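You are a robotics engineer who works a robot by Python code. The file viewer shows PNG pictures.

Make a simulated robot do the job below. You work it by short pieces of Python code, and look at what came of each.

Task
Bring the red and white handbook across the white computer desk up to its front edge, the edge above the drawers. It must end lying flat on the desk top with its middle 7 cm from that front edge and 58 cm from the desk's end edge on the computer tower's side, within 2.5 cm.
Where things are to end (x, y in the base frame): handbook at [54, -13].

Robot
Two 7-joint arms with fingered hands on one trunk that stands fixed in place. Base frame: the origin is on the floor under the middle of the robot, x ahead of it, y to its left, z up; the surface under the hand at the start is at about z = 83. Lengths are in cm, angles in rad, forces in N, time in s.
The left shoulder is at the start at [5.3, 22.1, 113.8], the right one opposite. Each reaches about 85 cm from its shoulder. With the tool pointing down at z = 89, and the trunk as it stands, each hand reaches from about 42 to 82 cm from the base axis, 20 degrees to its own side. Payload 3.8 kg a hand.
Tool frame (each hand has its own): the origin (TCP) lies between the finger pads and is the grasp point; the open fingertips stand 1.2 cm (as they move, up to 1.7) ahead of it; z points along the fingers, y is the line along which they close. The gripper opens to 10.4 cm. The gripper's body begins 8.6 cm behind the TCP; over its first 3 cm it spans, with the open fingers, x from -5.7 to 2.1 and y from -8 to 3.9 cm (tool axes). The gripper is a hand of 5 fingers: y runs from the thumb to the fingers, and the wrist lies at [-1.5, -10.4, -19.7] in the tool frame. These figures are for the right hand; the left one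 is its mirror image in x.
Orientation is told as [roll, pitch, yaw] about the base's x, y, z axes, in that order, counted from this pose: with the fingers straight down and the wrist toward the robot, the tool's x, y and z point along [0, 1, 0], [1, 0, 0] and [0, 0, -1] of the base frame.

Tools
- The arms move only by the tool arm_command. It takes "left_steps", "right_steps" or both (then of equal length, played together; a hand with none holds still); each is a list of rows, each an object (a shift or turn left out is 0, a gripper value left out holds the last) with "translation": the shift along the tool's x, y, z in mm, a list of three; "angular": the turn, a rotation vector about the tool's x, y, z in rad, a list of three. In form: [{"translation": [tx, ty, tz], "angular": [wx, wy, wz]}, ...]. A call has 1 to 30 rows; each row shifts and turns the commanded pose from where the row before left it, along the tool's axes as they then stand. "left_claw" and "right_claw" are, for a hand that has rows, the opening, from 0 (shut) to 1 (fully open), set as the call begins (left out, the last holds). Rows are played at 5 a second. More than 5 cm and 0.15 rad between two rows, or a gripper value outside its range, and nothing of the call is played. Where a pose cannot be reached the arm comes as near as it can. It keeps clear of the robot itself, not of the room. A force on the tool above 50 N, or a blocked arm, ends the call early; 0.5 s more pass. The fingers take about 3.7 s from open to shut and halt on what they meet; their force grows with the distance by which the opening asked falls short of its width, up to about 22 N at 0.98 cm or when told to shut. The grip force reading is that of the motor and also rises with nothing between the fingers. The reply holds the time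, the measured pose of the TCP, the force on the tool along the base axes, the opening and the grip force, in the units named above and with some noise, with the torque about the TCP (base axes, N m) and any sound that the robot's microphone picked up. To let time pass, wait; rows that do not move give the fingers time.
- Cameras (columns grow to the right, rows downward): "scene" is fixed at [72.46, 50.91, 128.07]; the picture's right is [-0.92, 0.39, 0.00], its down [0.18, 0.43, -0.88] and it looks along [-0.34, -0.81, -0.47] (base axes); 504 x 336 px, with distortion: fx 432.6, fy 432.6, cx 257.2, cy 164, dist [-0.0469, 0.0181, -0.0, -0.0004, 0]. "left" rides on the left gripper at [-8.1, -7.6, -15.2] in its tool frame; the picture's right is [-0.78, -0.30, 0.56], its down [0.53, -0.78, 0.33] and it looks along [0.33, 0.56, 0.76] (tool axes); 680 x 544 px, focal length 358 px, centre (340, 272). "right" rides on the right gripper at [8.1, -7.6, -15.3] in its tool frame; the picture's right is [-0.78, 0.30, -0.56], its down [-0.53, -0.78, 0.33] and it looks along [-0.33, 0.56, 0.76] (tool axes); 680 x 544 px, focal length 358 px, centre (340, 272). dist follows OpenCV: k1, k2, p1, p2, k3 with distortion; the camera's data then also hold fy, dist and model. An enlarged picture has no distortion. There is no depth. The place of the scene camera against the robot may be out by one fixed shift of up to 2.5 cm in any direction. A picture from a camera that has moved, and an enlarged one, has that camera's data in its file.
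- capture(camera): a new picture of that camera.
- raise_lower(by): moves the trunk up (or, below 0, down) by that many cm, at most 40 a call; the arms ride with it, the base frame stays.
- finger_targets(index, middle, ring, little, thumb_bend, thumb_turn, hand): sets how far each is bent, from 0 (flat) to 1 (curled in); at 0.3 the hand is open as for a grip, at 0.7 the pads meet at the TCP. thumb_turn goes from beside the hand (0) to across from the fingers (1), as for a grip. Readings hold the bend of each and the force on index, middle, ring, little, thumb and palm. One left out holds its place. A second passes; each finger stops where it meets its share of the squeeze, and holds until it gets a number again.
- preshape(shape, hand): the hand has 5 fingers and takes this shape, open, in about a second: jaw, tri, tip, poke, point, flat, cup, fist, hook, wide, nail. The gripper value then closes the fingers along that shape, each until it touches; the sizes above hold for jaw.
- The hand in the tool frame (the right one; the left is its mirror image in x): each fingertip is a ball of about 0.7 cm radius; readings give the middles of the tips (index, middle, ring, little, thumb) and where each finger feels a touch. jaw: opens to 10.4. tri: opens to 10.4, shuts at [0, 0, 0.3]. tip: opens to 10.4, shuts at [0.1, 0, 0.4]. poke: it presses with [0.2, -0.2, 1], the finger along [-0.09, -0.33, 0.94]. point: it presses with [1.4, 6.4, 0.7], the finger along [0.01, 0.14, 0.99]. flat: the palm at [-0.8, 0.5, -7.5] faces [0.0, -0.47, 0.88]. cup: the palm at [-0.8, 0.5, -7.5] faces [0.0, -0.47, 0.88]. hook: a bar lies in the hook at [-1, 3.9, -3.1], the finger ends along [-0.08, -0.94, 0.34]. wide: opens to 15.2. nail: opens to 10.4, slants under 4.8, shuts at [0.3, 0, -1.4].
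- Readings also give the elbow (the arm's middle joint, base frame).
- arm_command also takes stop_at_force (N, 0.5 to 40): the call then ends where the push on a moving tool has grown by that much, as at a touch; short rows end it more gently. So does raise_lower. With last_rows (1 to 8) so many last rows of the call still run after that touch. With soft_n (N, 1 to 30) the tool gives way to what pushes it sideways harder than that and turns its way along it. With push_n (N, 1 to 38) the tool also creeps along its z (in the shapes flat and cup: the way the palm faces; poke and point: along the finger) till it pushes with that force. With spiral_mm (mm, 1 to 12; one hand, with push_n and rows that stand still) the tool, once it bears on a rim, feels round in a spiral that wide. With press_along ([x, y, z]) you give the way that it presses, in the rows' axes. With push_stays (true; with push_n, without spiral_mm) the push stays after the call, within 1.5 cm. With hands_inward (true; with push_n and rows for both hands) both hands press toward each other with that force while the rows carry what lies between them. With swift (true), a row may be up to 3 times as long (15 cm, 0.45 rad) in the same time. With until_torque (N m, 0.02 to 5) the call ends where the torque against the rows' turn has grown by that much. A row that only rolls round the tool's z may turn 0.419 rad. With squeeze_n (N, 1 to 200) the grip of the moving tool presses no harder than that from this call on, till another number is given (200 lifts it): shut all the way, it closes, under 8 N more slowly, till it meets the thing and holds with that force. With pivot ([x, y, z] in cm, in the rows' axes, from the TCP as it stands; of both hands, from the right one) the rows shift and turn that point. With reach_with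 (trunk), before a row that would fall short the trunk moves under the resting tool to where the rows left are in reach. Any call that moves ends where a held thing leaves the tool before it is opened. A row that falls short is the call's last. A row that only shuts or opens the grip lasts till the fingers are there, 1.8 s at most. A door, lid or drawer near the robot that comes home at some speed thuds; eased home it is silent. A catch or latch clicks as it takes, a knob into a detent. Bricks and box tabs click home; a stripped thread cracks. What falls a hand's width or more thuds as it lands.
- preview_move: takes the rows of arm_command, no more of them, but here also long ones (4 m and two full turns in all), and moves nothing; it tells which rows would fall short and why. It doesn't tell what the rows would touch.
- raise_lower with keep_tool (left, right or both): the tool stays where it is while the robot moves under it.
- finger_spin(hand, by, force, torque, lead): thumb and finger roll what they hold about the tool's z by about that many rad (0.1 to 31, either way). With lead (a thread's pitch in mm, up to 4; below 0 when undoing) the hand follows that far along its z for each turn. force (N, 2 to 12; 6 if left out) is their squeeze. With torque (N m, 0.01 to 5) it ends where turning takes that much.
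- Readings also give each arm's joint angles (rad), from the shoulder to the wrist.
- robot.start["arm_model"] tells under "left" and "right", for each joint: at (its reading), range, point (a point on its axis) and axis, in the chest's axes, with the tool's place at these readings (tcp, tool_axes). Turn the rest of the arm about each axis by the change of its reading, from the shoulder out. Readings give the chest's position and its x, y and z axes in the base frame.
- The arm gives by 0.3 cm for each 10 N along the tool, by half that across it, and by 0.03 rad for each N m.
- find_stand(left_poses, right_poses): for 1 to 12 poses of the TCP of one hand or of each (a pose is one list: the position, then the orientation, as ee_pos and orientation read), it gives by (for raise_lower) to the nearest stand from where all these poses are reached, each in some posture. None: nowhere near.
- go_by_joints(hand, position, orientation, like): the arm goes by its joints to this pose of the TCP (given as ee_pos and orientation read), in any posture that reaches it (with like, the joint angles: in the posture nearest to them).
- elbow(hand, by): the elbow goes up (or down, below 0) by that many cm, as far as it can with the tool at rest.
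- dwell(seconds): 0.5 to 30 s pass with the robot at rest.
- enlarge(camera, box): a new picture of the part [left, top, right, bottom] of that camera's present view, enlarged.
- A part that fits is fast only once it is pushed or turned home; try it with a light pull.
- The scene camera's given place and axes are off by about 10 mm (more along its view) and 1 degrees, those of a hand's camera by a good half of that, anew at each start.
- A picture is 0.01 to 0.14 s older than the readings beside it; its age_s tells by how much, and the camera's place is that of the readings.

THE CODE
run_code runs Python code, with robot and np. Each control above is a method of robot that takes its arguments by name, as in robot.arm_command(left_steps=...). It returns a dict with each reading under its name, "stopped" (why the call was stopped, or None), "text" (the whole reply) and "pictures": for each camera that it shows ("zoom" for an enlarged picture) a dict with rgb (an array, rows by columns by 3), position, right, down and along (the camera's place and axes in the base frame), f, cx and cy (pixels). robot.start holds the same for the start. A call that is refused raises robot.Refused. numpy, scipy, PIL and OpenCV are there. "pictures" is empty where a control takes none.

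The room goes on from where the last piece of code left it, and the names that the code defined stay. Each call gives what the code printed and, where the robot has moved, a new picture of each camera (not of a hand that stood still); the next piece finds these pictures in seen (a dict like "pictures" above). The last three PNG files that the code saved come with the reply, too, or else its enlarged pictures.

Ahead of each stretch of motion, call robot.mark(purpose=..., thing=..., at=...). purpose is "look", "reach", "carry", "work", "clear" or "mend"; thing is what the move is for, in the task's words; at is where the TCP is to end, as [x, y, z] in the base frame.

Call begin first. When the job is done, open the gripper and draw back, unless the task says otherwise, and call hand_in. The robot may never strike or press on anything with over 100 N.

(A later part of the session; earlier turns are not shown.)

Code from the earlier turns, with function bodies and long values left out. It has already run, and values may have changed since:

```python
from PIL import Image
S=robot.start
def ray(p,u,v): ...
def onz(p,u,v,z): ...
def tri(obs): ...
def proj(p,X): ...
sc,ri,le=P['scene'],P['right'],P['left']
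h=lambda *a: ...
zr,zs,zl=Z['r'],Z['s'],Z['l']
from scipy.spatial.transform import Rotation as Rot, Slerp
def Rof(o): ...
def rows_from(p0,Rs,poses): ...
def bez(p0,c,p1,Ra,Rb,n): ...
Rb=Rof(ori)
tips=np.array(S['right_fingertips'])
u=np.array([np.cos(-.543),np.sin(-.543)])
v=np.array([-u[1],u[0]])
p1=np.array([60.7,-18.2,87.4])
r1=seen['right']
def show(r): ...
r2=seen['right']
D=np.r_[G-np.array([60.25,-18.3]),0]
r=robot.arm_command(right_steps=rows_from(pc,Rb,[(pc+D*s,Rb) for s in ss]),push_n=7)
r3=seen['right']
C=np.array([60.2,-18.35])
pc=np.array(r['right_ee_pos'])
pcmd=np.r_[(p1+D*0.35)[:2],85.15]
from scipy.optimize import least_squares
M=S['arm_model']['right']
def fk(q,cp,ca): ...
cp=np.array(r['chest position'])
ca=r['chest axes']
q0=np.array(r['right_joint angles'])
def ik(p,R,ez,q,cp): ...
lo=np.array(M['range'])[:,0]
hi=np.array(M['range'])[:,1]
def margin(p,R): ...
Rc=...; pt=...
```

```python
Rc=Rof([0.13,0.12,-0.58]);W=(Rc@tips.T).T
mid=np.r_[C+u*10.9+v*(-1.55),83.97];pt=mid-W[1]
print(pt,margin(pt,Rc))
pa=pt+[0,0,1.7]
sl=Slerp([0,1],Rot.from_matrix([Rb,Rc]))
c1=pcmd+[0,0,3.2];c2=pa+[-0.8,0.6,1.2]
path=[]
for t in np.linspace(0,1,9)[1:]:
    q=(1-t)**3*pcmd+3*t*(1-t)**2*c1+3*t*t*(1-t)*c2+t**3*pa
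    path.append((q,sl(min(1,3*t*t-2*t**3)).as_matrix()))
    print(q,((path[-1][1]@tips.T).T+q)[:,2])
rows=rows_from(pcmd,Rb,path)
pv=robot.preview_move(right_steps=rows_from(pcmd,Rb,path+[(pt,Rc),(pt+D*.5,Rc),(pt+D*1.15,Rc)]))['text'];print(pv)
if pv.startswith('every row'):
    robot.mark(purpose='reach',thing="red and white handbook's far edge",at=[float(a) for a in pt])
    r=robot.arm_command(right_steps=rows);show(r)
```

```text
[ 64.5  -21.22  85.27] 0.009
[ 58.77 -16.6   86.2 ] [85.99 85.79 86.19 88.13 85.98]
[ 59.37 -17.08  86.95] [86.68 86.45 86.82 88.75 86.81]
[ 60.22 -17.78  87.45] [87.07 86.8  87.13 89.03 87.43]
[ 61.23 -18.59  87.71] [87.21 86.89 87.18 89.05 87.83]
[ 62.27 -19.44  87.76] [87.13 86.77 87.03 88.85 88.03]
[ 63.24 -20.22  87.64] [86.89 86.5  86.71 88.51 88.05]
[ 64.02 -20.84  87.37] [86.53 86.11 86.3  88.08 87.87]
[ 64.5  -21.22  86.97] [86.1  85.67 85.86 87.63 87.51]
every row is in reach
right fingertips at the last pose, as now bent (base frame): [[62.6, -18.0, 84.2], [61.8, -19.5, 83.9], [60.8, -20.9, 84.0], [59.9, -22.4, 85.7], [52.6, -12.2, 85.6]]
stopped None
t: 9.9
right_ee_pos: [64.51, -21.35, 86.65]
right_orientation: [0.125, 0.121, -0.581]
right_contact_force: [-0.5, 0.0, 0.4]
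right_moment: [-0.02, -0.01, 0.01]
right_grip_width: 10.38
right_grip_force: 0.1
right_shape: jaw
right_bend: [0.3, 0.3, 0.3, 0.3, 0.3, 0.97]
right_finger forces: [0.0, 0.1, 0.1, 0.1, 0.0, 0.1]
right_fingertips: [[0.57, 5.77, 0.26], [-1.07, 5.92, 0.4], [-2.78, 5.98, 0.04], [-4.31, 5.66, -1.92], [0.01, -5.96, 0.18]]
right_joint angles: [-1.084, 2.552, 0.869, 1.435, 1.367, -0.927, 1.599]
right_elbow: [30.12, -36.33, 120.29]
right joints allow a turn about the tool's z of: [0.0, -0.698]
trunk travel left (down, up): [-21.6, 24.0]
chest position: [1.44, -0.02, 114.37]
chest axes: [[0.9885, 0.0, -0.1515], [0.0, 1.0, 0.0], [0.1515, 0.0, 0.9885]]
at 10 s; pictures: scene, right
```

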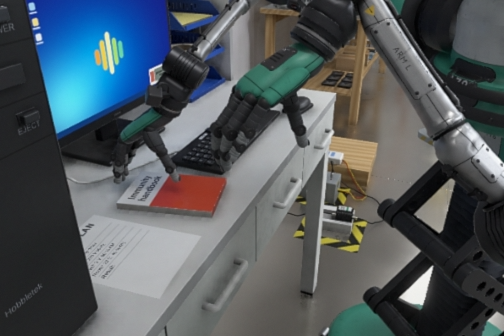

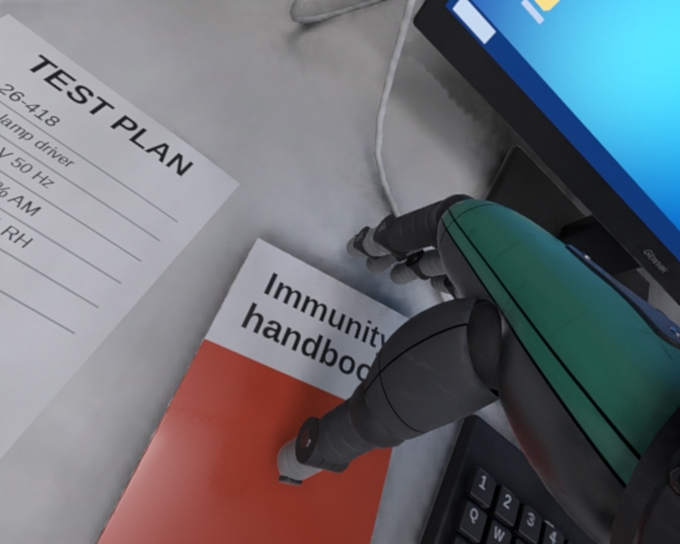

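```python
r4=seen['right']
obs={'nl':(84.25,[(zr,180,125),(r1,94,437),(r2,94,437),(r3,160,386)]),
'fl':(84.25,[(zr,512,80),(r1,327,209),(r2,341,194),(r3,362,182),(r4,258,238)]),
'rw':(84.25,[(zr,419,92),(r1,274,261),(r2,287,246),(r3,318,228),(r4,205,339)]),
'pfr':(None,[(ri,*h(524,213)),(r1,316,171),(r2,328,156),(r3,349,147),(r4,239,184)]),
'pnr':(None,[(ri,*h(127,196)),(r3,62,288)])}
def corr(p,x):
    A=np.array([p['right'],p['down'],p['along']]).T
    A2=A@Rot.from_rotvec(x[3:6]).as_matrix()
    q=dict(p);q.update(position=np.array(p['position'])+A@x[:3],right=A2[:,0],down=A2[:,1],along=A2[:,2]);return q
def res(x):
    o=[x[:3]/.6,x[3:6]/.01,[(x[6]-83)/.3]]
    for i,(k,(z,ob)) in enumerate(obs.items()):
        X=np.r_[x[7+2*i:9+2*i],z or x[6]]
        for p,a,b in ob:o.append((proj(corr(p,x),X)-[a,b])/1.5*358/p['f'])
    return np.concatenate(o)
x0=np.r_[np.zeros(6),83,np.concatenate([onz(*ob[0],z or 83)[:2] for z,ob in obs.values()])]
s=least_squares(res,x0);xc=s.x;print(xc[:3],xc[3:6]*57.3,xc[6:],s.cost)
B=np.array([onz(corr(zr,xc),*q,84.25) for q in [(180,125),(512,80),(612,252),(321,363)]]);print(B,B.mean(0),[np.linalg.norm(B[i]-B[i-1]) for i in range(4)])
C=B.mean(0)[:2];u=(B[1]-B[0]+B[2]-B[3])[:2];u/=np.linalg.norm(u);v=np.array([-u[1],u[0]]);print(np.arctan2(u[1],u[0]))
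E=np.array([onz(corr(ri,xc),*h(*q),xc[6]) for q in [(0,85),(27,200),(76,405),(172,800),(237,1080)]]+[onz(corr(r3,xc),*q,xc[6]) for q in [(0,420),(85,543)]]);print('edge x-y',E[:,0]-E[:,1])
T=(Rof(r['right_orientation'])@np.array(r['right_fingertips']).T).T+r['right_ee_pos']
print(T[:,2],(T[:,:2]-C)@u,(T[:,:2]-C)@v)
print('far edge u',(onz(corr(r4,xc),405,318,84.25)[:2]-C)@u)
```

```text
[-0.34 -0.06  0.54] [-0.54  0.91 -0.41] [ 82.99  55.56  -9.18  70.8  -18.45  65.48 -15.22  74.87 -17.95  58.77
  -4.85] 9.863905198126522
[[ 55.6   -9.2   84.25]
 [ 70.83 -18.46  84.25]
 [ 64.69 -28.52  84.25]
 [ 49.46 -19.35  84.25]] [ 60.15 -18.88  84.25] [np.float64(11.872711889410814), np.float64(17.825452260985355), np.float64(11.790163348703606), np.float64(17.784286719779328)]
-0.5439293920682484
edge x-y [58.63 58.62 58.64 58.73 58.67 58.76 58.81]
[85.77 85.41 85.54 87.32 87.19] [10.73 10.78 10.79 10.62 -0.92] [ 0.53 -1.08 -2.82 -4.58  0.4 ]
far edge u 8.834676948225866
at 10 s; pictures: none, as the robot has not moved
```

```python
d1=np.r_[-u*0.4-v*0.3,-1.45]
r=robot.arm_command(right_steps=rows_from(pa,Rc,[(pa+d1*s,Rc) for s in (.3,.6,.85,1)]),stop_at_force=3);show(r)
T=(Rof(r['right_orientation'])@np.array(r['right_fingertips']).T).T+r['right_ee_pos']
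print(T[:,2],(T[:,:2]-C)@u,(T[:,:2]-C)@v)
```

```text
stopped None
t: 11.1
right_ee_pos: [64.11, -21.49, 85.24]
right_orientation: [0.125, 0.121, -0.581]
right_contact_force: [0.2, 0.0, 1.1]
right_moment: [0.01, 0.0, 0.01]
right_grip_width: 10.38
right_grip_force: 0.1
right_shape: jaw
right_bend: [0.3, 0.3, 0.3, 0.3, 0.3, 0.97]
right_finger forces: [0.1, 0.1, 0.0, 0.0, 0.0, 0.1]
right_fingertips: [[0.57, 5.77, 0.26], [-1.07, 5.92, 0.4], [-2.78, 5.98, 0.04], [-4.31, 5.66, -1.92], [0.01, -5.96, 0.18]]
right_joint angles: [-1.101, 2.552, 0.853, 1.443, 1.339, -0.906, 1.63]
right_elbow: [30.18, -36.54, 119.89]
right joints allow a turn about the tool's z of: [0.0, -0.698]
trunk travel left (down, up): [-21.6, 24.0]
chest position: [1.43, -0.01, 114.37]
chest axes: [[0.9885, 0.0, -0.1514], [0.0, 1.0, 0.0], [0.1514, 0.0, 0.9885]]
[84.36 84.   84.13 85.91 85.78] [10.46 10.51 10.52 10.35 -1.19] [ 0.21 -1.41 -3.15 -4.91  0.07]
at 11 s; pictures: scene, right
```

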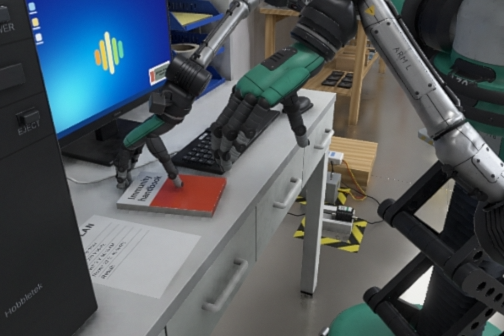

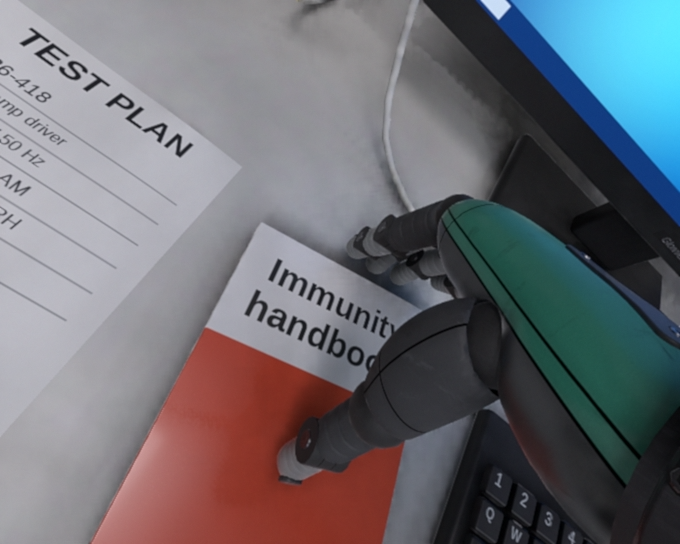

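```python
G=np.array([54.3,-13.5]);D=np.r_[G-C,0]
ph=np.array(r['right_ee_pos']);gap=np.r_[-u*0.9,0]
robot.mark(purpose='work',thing='red and white handbook',at=[float(a) for a in ph+gap+D])
path=[(ph+gap*.45,Rc),(ph+gap,Rc)]+[(ph+gap+D*s,Rc) for s in np.linspace(0,.65,9)[1:]]
r=robot.arm_command(right_steps=rows_from(ph,Rc,path),stop_at_force=12);show(r)
```

```text
stopped None
t: 14.2
right_ee_pos: [59.63, -17.51, 85.36]
right_orientation: [0.125, 0.119, -0.581]
right_contact_force: [0.5, -1.0, -0.2]
right_moment: [-0.01, -0.01, 0.02]
right_grip_width: 10.39
right_grip_force: 0.1
right_shape: jaw
right_bend: [0.3, 0.3, 0.3, 0.3, 0.3, 0.97]
right_finger forces: [0.2, 0.4, 0.3, 0.1, 0.0, 0.0]
right_fingertips: [[0.62, 5.93, 0.31], [-1.14, 6.04, 0.37], [-2.82, 6.06, -0.02], [-4.31, 5.66, -1.92], [0.01, -5.96, 0.18]]
right_joint angles: [-1.04, 2.55, 0.836, 1.656, 1.251, -0.97, 1.838]
right_elbow: [29.92, -36.42, 121.0]
right joints allow a turn about the tool's z of: [0.175, -0.873]
trunk travel left (down, up): [-21.6, 24.0]
chest position: [1.45, -0.02, 114.37]
chest axes: [[0.9884, 0.0, -0.1516], [0.0, 1.0, 0.0001], [0.1516, -0.0001, 0.9884]]
at 14 s; pictures: scene, right
```

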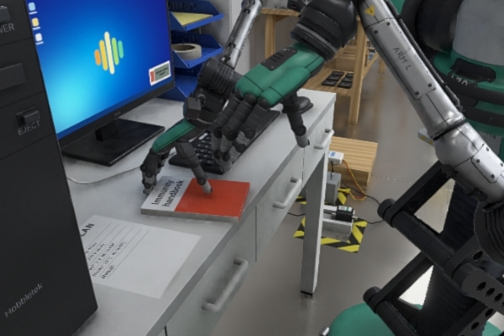

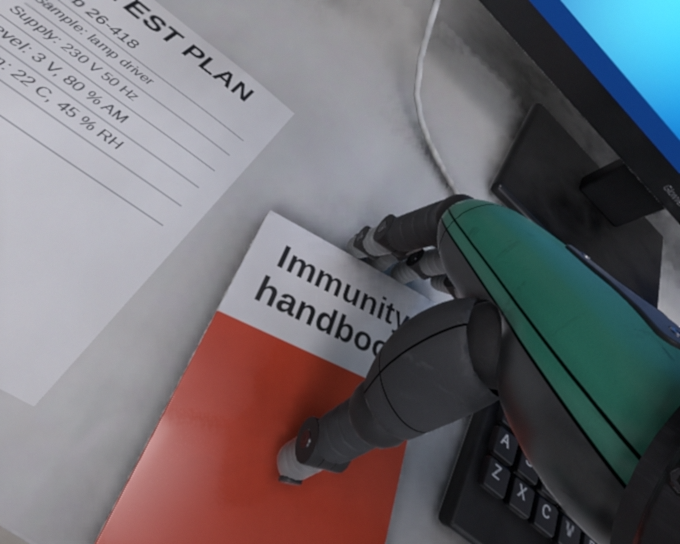

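```python
r5=corr(seen['right'],xc)
fl=onz(r5,270,211,84.25);le2=onz(r5,97,543,84.25);rt=onz(r5,387,543,84.25)
u2=(fl-le2)[:2];u2/=np.linalg.norm(u2);v2=np.array([-u2[1],u2[0]])
C2=fl[:2]-u2*8.9-v2*5.92
print(C2,np.arctan2(u2[1],u2[0]),'width',(fl-rt)[:2]@v2,'left',G-C2)
D2=np.r_[G-C2,-0.05];pn=np.array(r['right_ee_pos'])
assert np.linalg.norm(D2-D*.35)<1
robot.mark(purpose='work',thing='red and white handbook',at=[float(a) for a in pn+D2])
r=robot.arm_command(right_steps=rows_from(pn,Rc,[(pn+D2*s,Rc) for s in (.15,.35,.55,.75,.92,1)]),stop_at_force=12);show(r)
```

```text
[ 56.39 -15.44] -0.539285462431636 width 11.979350640852136 left [-2.09  1.94]
stopped None
t: 15.9
right_ee_pos: [57.45, -15.52, 85.22]
right_orientation: [0.125, 0.122, -0.581]
right_contact_force: [0.7, 0.5, 1.2]
right_moment: [-0.04, -0.01, -0.02]
right_grip_width: 10.39
right_grip_force: 0.0
right_shape: jaw
right_bend: [0.3, 0.3, 0.3, 0.3, 0.3, 0.97]
right_finger forces: [0.3, 0.4, 0.1, 0.0, 0.0, 0.1]
right_fingertips: [[0.62, 5.93, 0.31], [-1.04, 5.89, 0.43], [-2.82, 6.06, -0.02], [-4.31, 5.66, -1.92], [0.01, -5.96, 0.18]]
right_touch: [-, [-1.13, 5.19, 0.52], -, -, -]
right_joint angles: [-1.025, 2.564, 0.834, 1.742, 1.218, -1.004, 1.934]
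right_elbow: [29.97, -36.24, 121.84]
right joints allow a turn about the tool's z of: [0.175, -0.873]
trunk travel left (down, up): [-21.6, 24.0]
chest position: [1.43, -0.02, 114.37]
chest axes: [[0.9885, 0.0, -0.1514], [0.0, 1.0, 0.0001], [0.1514, -0.0001, 0.9885]]
at 16 s; pictures: scene, right
```

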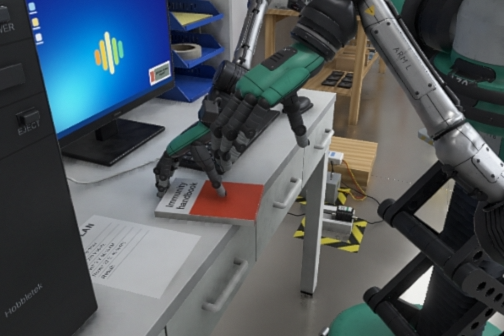

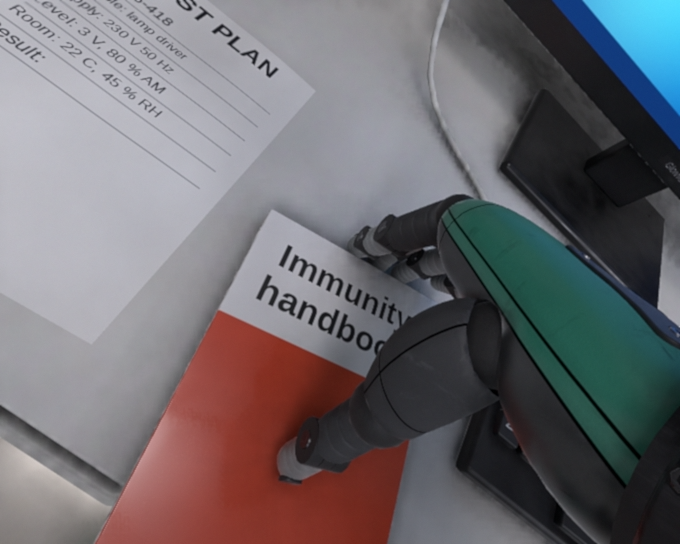

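```python
r6=corr(seen['right'],xc)
fl=onz(r6,272,209,84.25);le2=onz(r6,96,543,84.25)
u2=(fl-le2)[:2];u2/=np.linalg.norm(u2);v2=np.array([-u2[1],u2[0]])
C2=fl[:2]-u2*8.9-v2*5.95
e=[onz(r6,0,404,83),onz(r6,120,484,83)];ee=np.mean([a[0]-a[1] for a in e])
print(C2,e,'from front',(C2[0]-C2[1]-ee)/2**.5,'from end',(122.2-C2.sum())/2**.5)
pn=np.array(r['right_ee_pos']);pe=np.array([47.5,-24,99.]);Re=Rof([0,0,-0.2])
sl=Slerp([0,1],Rot.from_matrix([Rc,Re]))
c1=pn+np.r_[u2*2.0,5];c2=pn+[-3,-4,11.5];path=[]
for t in np.linspace(0,1,11)[1:]:
    s=.5*t+.5*(3*t*t-2*t**3)
    q=(1-s)**3*pn+3*s*(1-s)**2*c1+3*s*s*(1-s)*c2+s**3*pe
    k=np.clip((s-.15)/.85,0,1)
    path.append((q,sl(min(1,3*k*k-2*k**3)).as_matrix()))
    T=(path[-1][1]@tips.T).T+q;print(T[:,2],(T[:,:2]-C2)@u2)
rows=rows_from(pn,Rc,path)
print(robot.preview_move(right_steps=rows)['text'])
```

```text
[ 54.19 -13.62] [array([56.91, -1.95, 83.  ]), array([53.08, -5.76, 83.  ])] from front 6.337905942032237 from end 57.72387793395887
[85.32 84.9  85.08 86.85 86.74] [ 9.82  9.83  9.89  9.71 -1.82]
[86.71 86.29 86.47 88.24 88.13] [10.11 10.12 10.17 10.   -1.54]
[88.45 88.03 88.23 90.01 89.8 ] [10.2  10.24 10.32 10.17 -1.45]
[90.45 90.06 90.28 92.08 91.59] [10.   10.14 10.3  10.2  -1.64]
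[92.52 92.17 92.43 94.27 93.38] [ 9.47  9.74 10.02 10.   -2.1 ]
[94.47 94.17 94.48 96.36 95.03] [ 8.63  9.05  9.45  9.52 -2.77]
[96.12 95.87 96.23 98.14 96.45] [ 7.59  8.15  8.66  8.8  -3.58]
[97.39 97.18 97.56 99.51 97.57] [ 6.53  7.17  7.75  7.94 -4.45]
[ 98.24  98.05  98.46 100.41  98.35] [ 5.58  6.27  6.89  7.1  -5.29]
[ 98.74  98.55  98.96 100.92  98.83] [ 4.89  5.59  6.21  6.43 -5.95]
every row is in reach
right fingertips at the last pose, as now bent (base frame): [[53.3, -24.6, 98.8], [53.0, -26.2, 98.7], [52.7, -27.9, 99.1], [52.2, -29.3, 101.0], [41.5, -22.8, 98.9]]
at 16 s; pictures: scene
```

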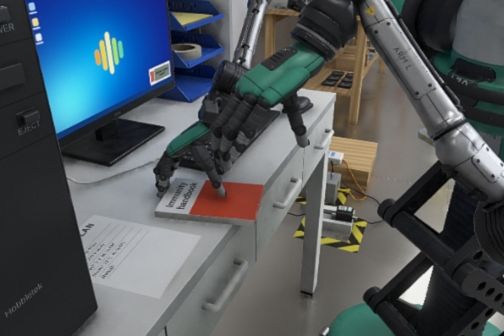

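```python
robot.mark(purpose='clear',thing='red and white handbook',at=[float(a) for a in pe])
r=robot.arm_command(right_steps=rows);show(r)
zf=robot.enlarge(camera='scene',box=[120,140,300,260])['pictures']['zoom']
lf=robot.capture(camera='left')['pictures']['left']
Image.fromarray(zf['rgb']).save('zf.png');Image.fromarray(lf['rgb']).save('lf.png')
```

```text
stopped None
t: 18.3
right_ee_pos: [47.53, -23.81, 99.05]
right_orientation: [0.0, -0.003, -0.201]
right_contact_force: [0.6, 0.3, -0.9]
right_moment: [0.02, 0.04, -0.01]
right_grip_width: 10.39
right_grip_force: 0.0
right_shape: jaw
right_bend: [0.3, 0.3, 0.3, 0.3, 0.3, 0.97]
right_finger forces: [0.0, 0.1, 0.0, 0.1, 0.1, 0.0]
right_fingertips: [[0.62, 5.93, 0.31], [-1.04, 5.89, 0.43], [-2.82, 6.06, -0.02], [-4.31, 5.66, -1.92], [0.01, -5.96, 0.18]]
right_joint angles: [-0.504, 2.005, 0.752, 2.257, 1.229, -1.178, 1.33]
right_elbow: [15.53, -47.68, 123.74]
right joints allow a turn about the tool's z of: [1.92, -3.84]
trunk travel left (down, up): [-21.6, 24.0]
chest position: [1.39, -0.03, 114.45]
chest axes: [[0.9886, 0.0001, -0.1503], [-0.0001, 1.0, 0.0002], [0.1503, -0.0001, 0.9886]]
at 18 s; pictures: scene, right, zf.png, lf.png
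```

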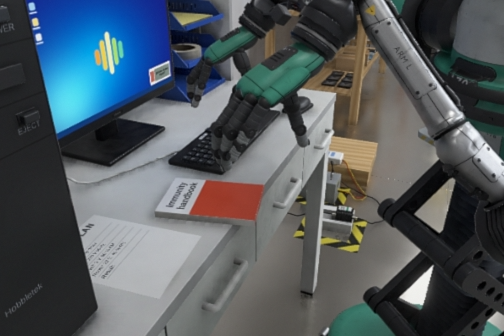

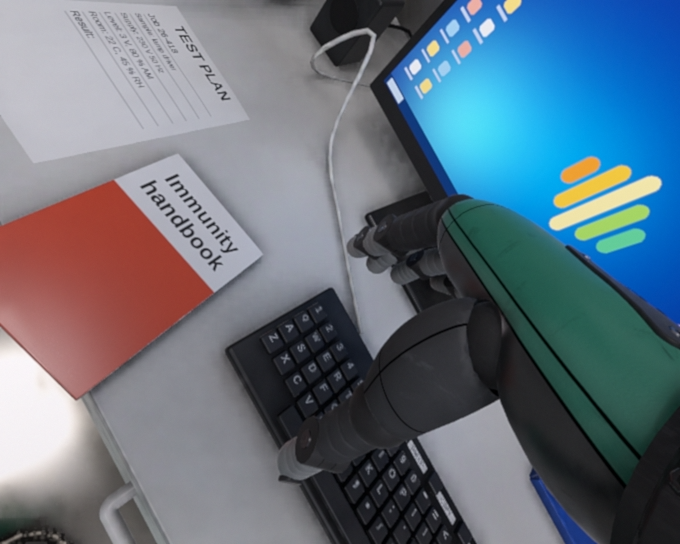

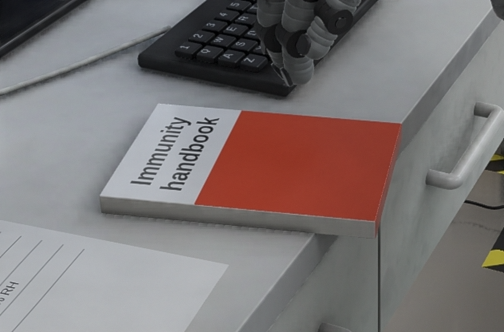

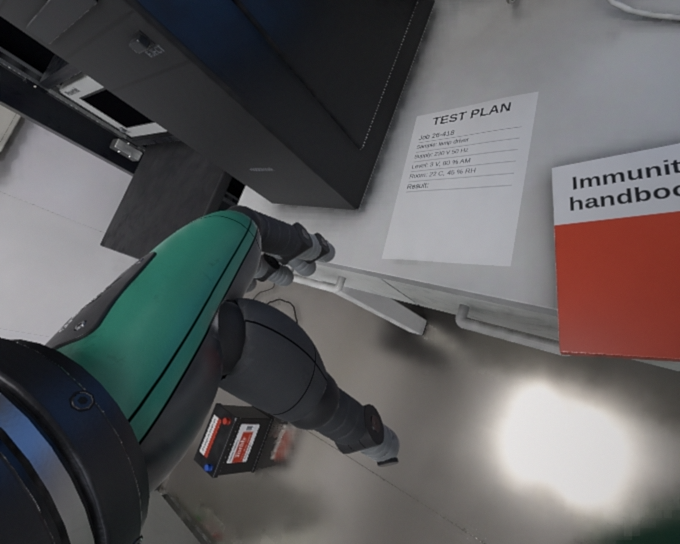

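```python
r7=corr(seen['right'],xc)
a,b=onz(r7,177,153,84.25),onz(r7,78,397,84.25);m=(a+b)/2
e=[onz(r7,92,396,83),onz(r7,168,543,83)];ee=np.mean([q[0]-q[1] for q in e])
print('right cam',m,(m[0]-m[1]-ee)/2**.5,(122.2-m[0]-m[1])/2**.5)
a,b=onz(lf,552,168,84.25),onz(lf,560,352,84.25);uu=(a-b)[:2]/np.linalg.norm(a-b);m=(a+b)[:2]/2-5.95*np.array([-uu[1],uu[0]])
print('left cam',m,(m[0]-m[1]-58.55)/2**.5,(122.2-m.sum())/2**.5)
```

```text
right cam [ 54.2  -13.58  84.25] 6.478714198129091 57.687109508982225
left cam [ 54.46 -12.8 ] 6.1581058154785255 56.94802477415904
at 18 s; pictures: none, as the robot has not moved
```

Request:
hand_in()

```text
Handed in.
```

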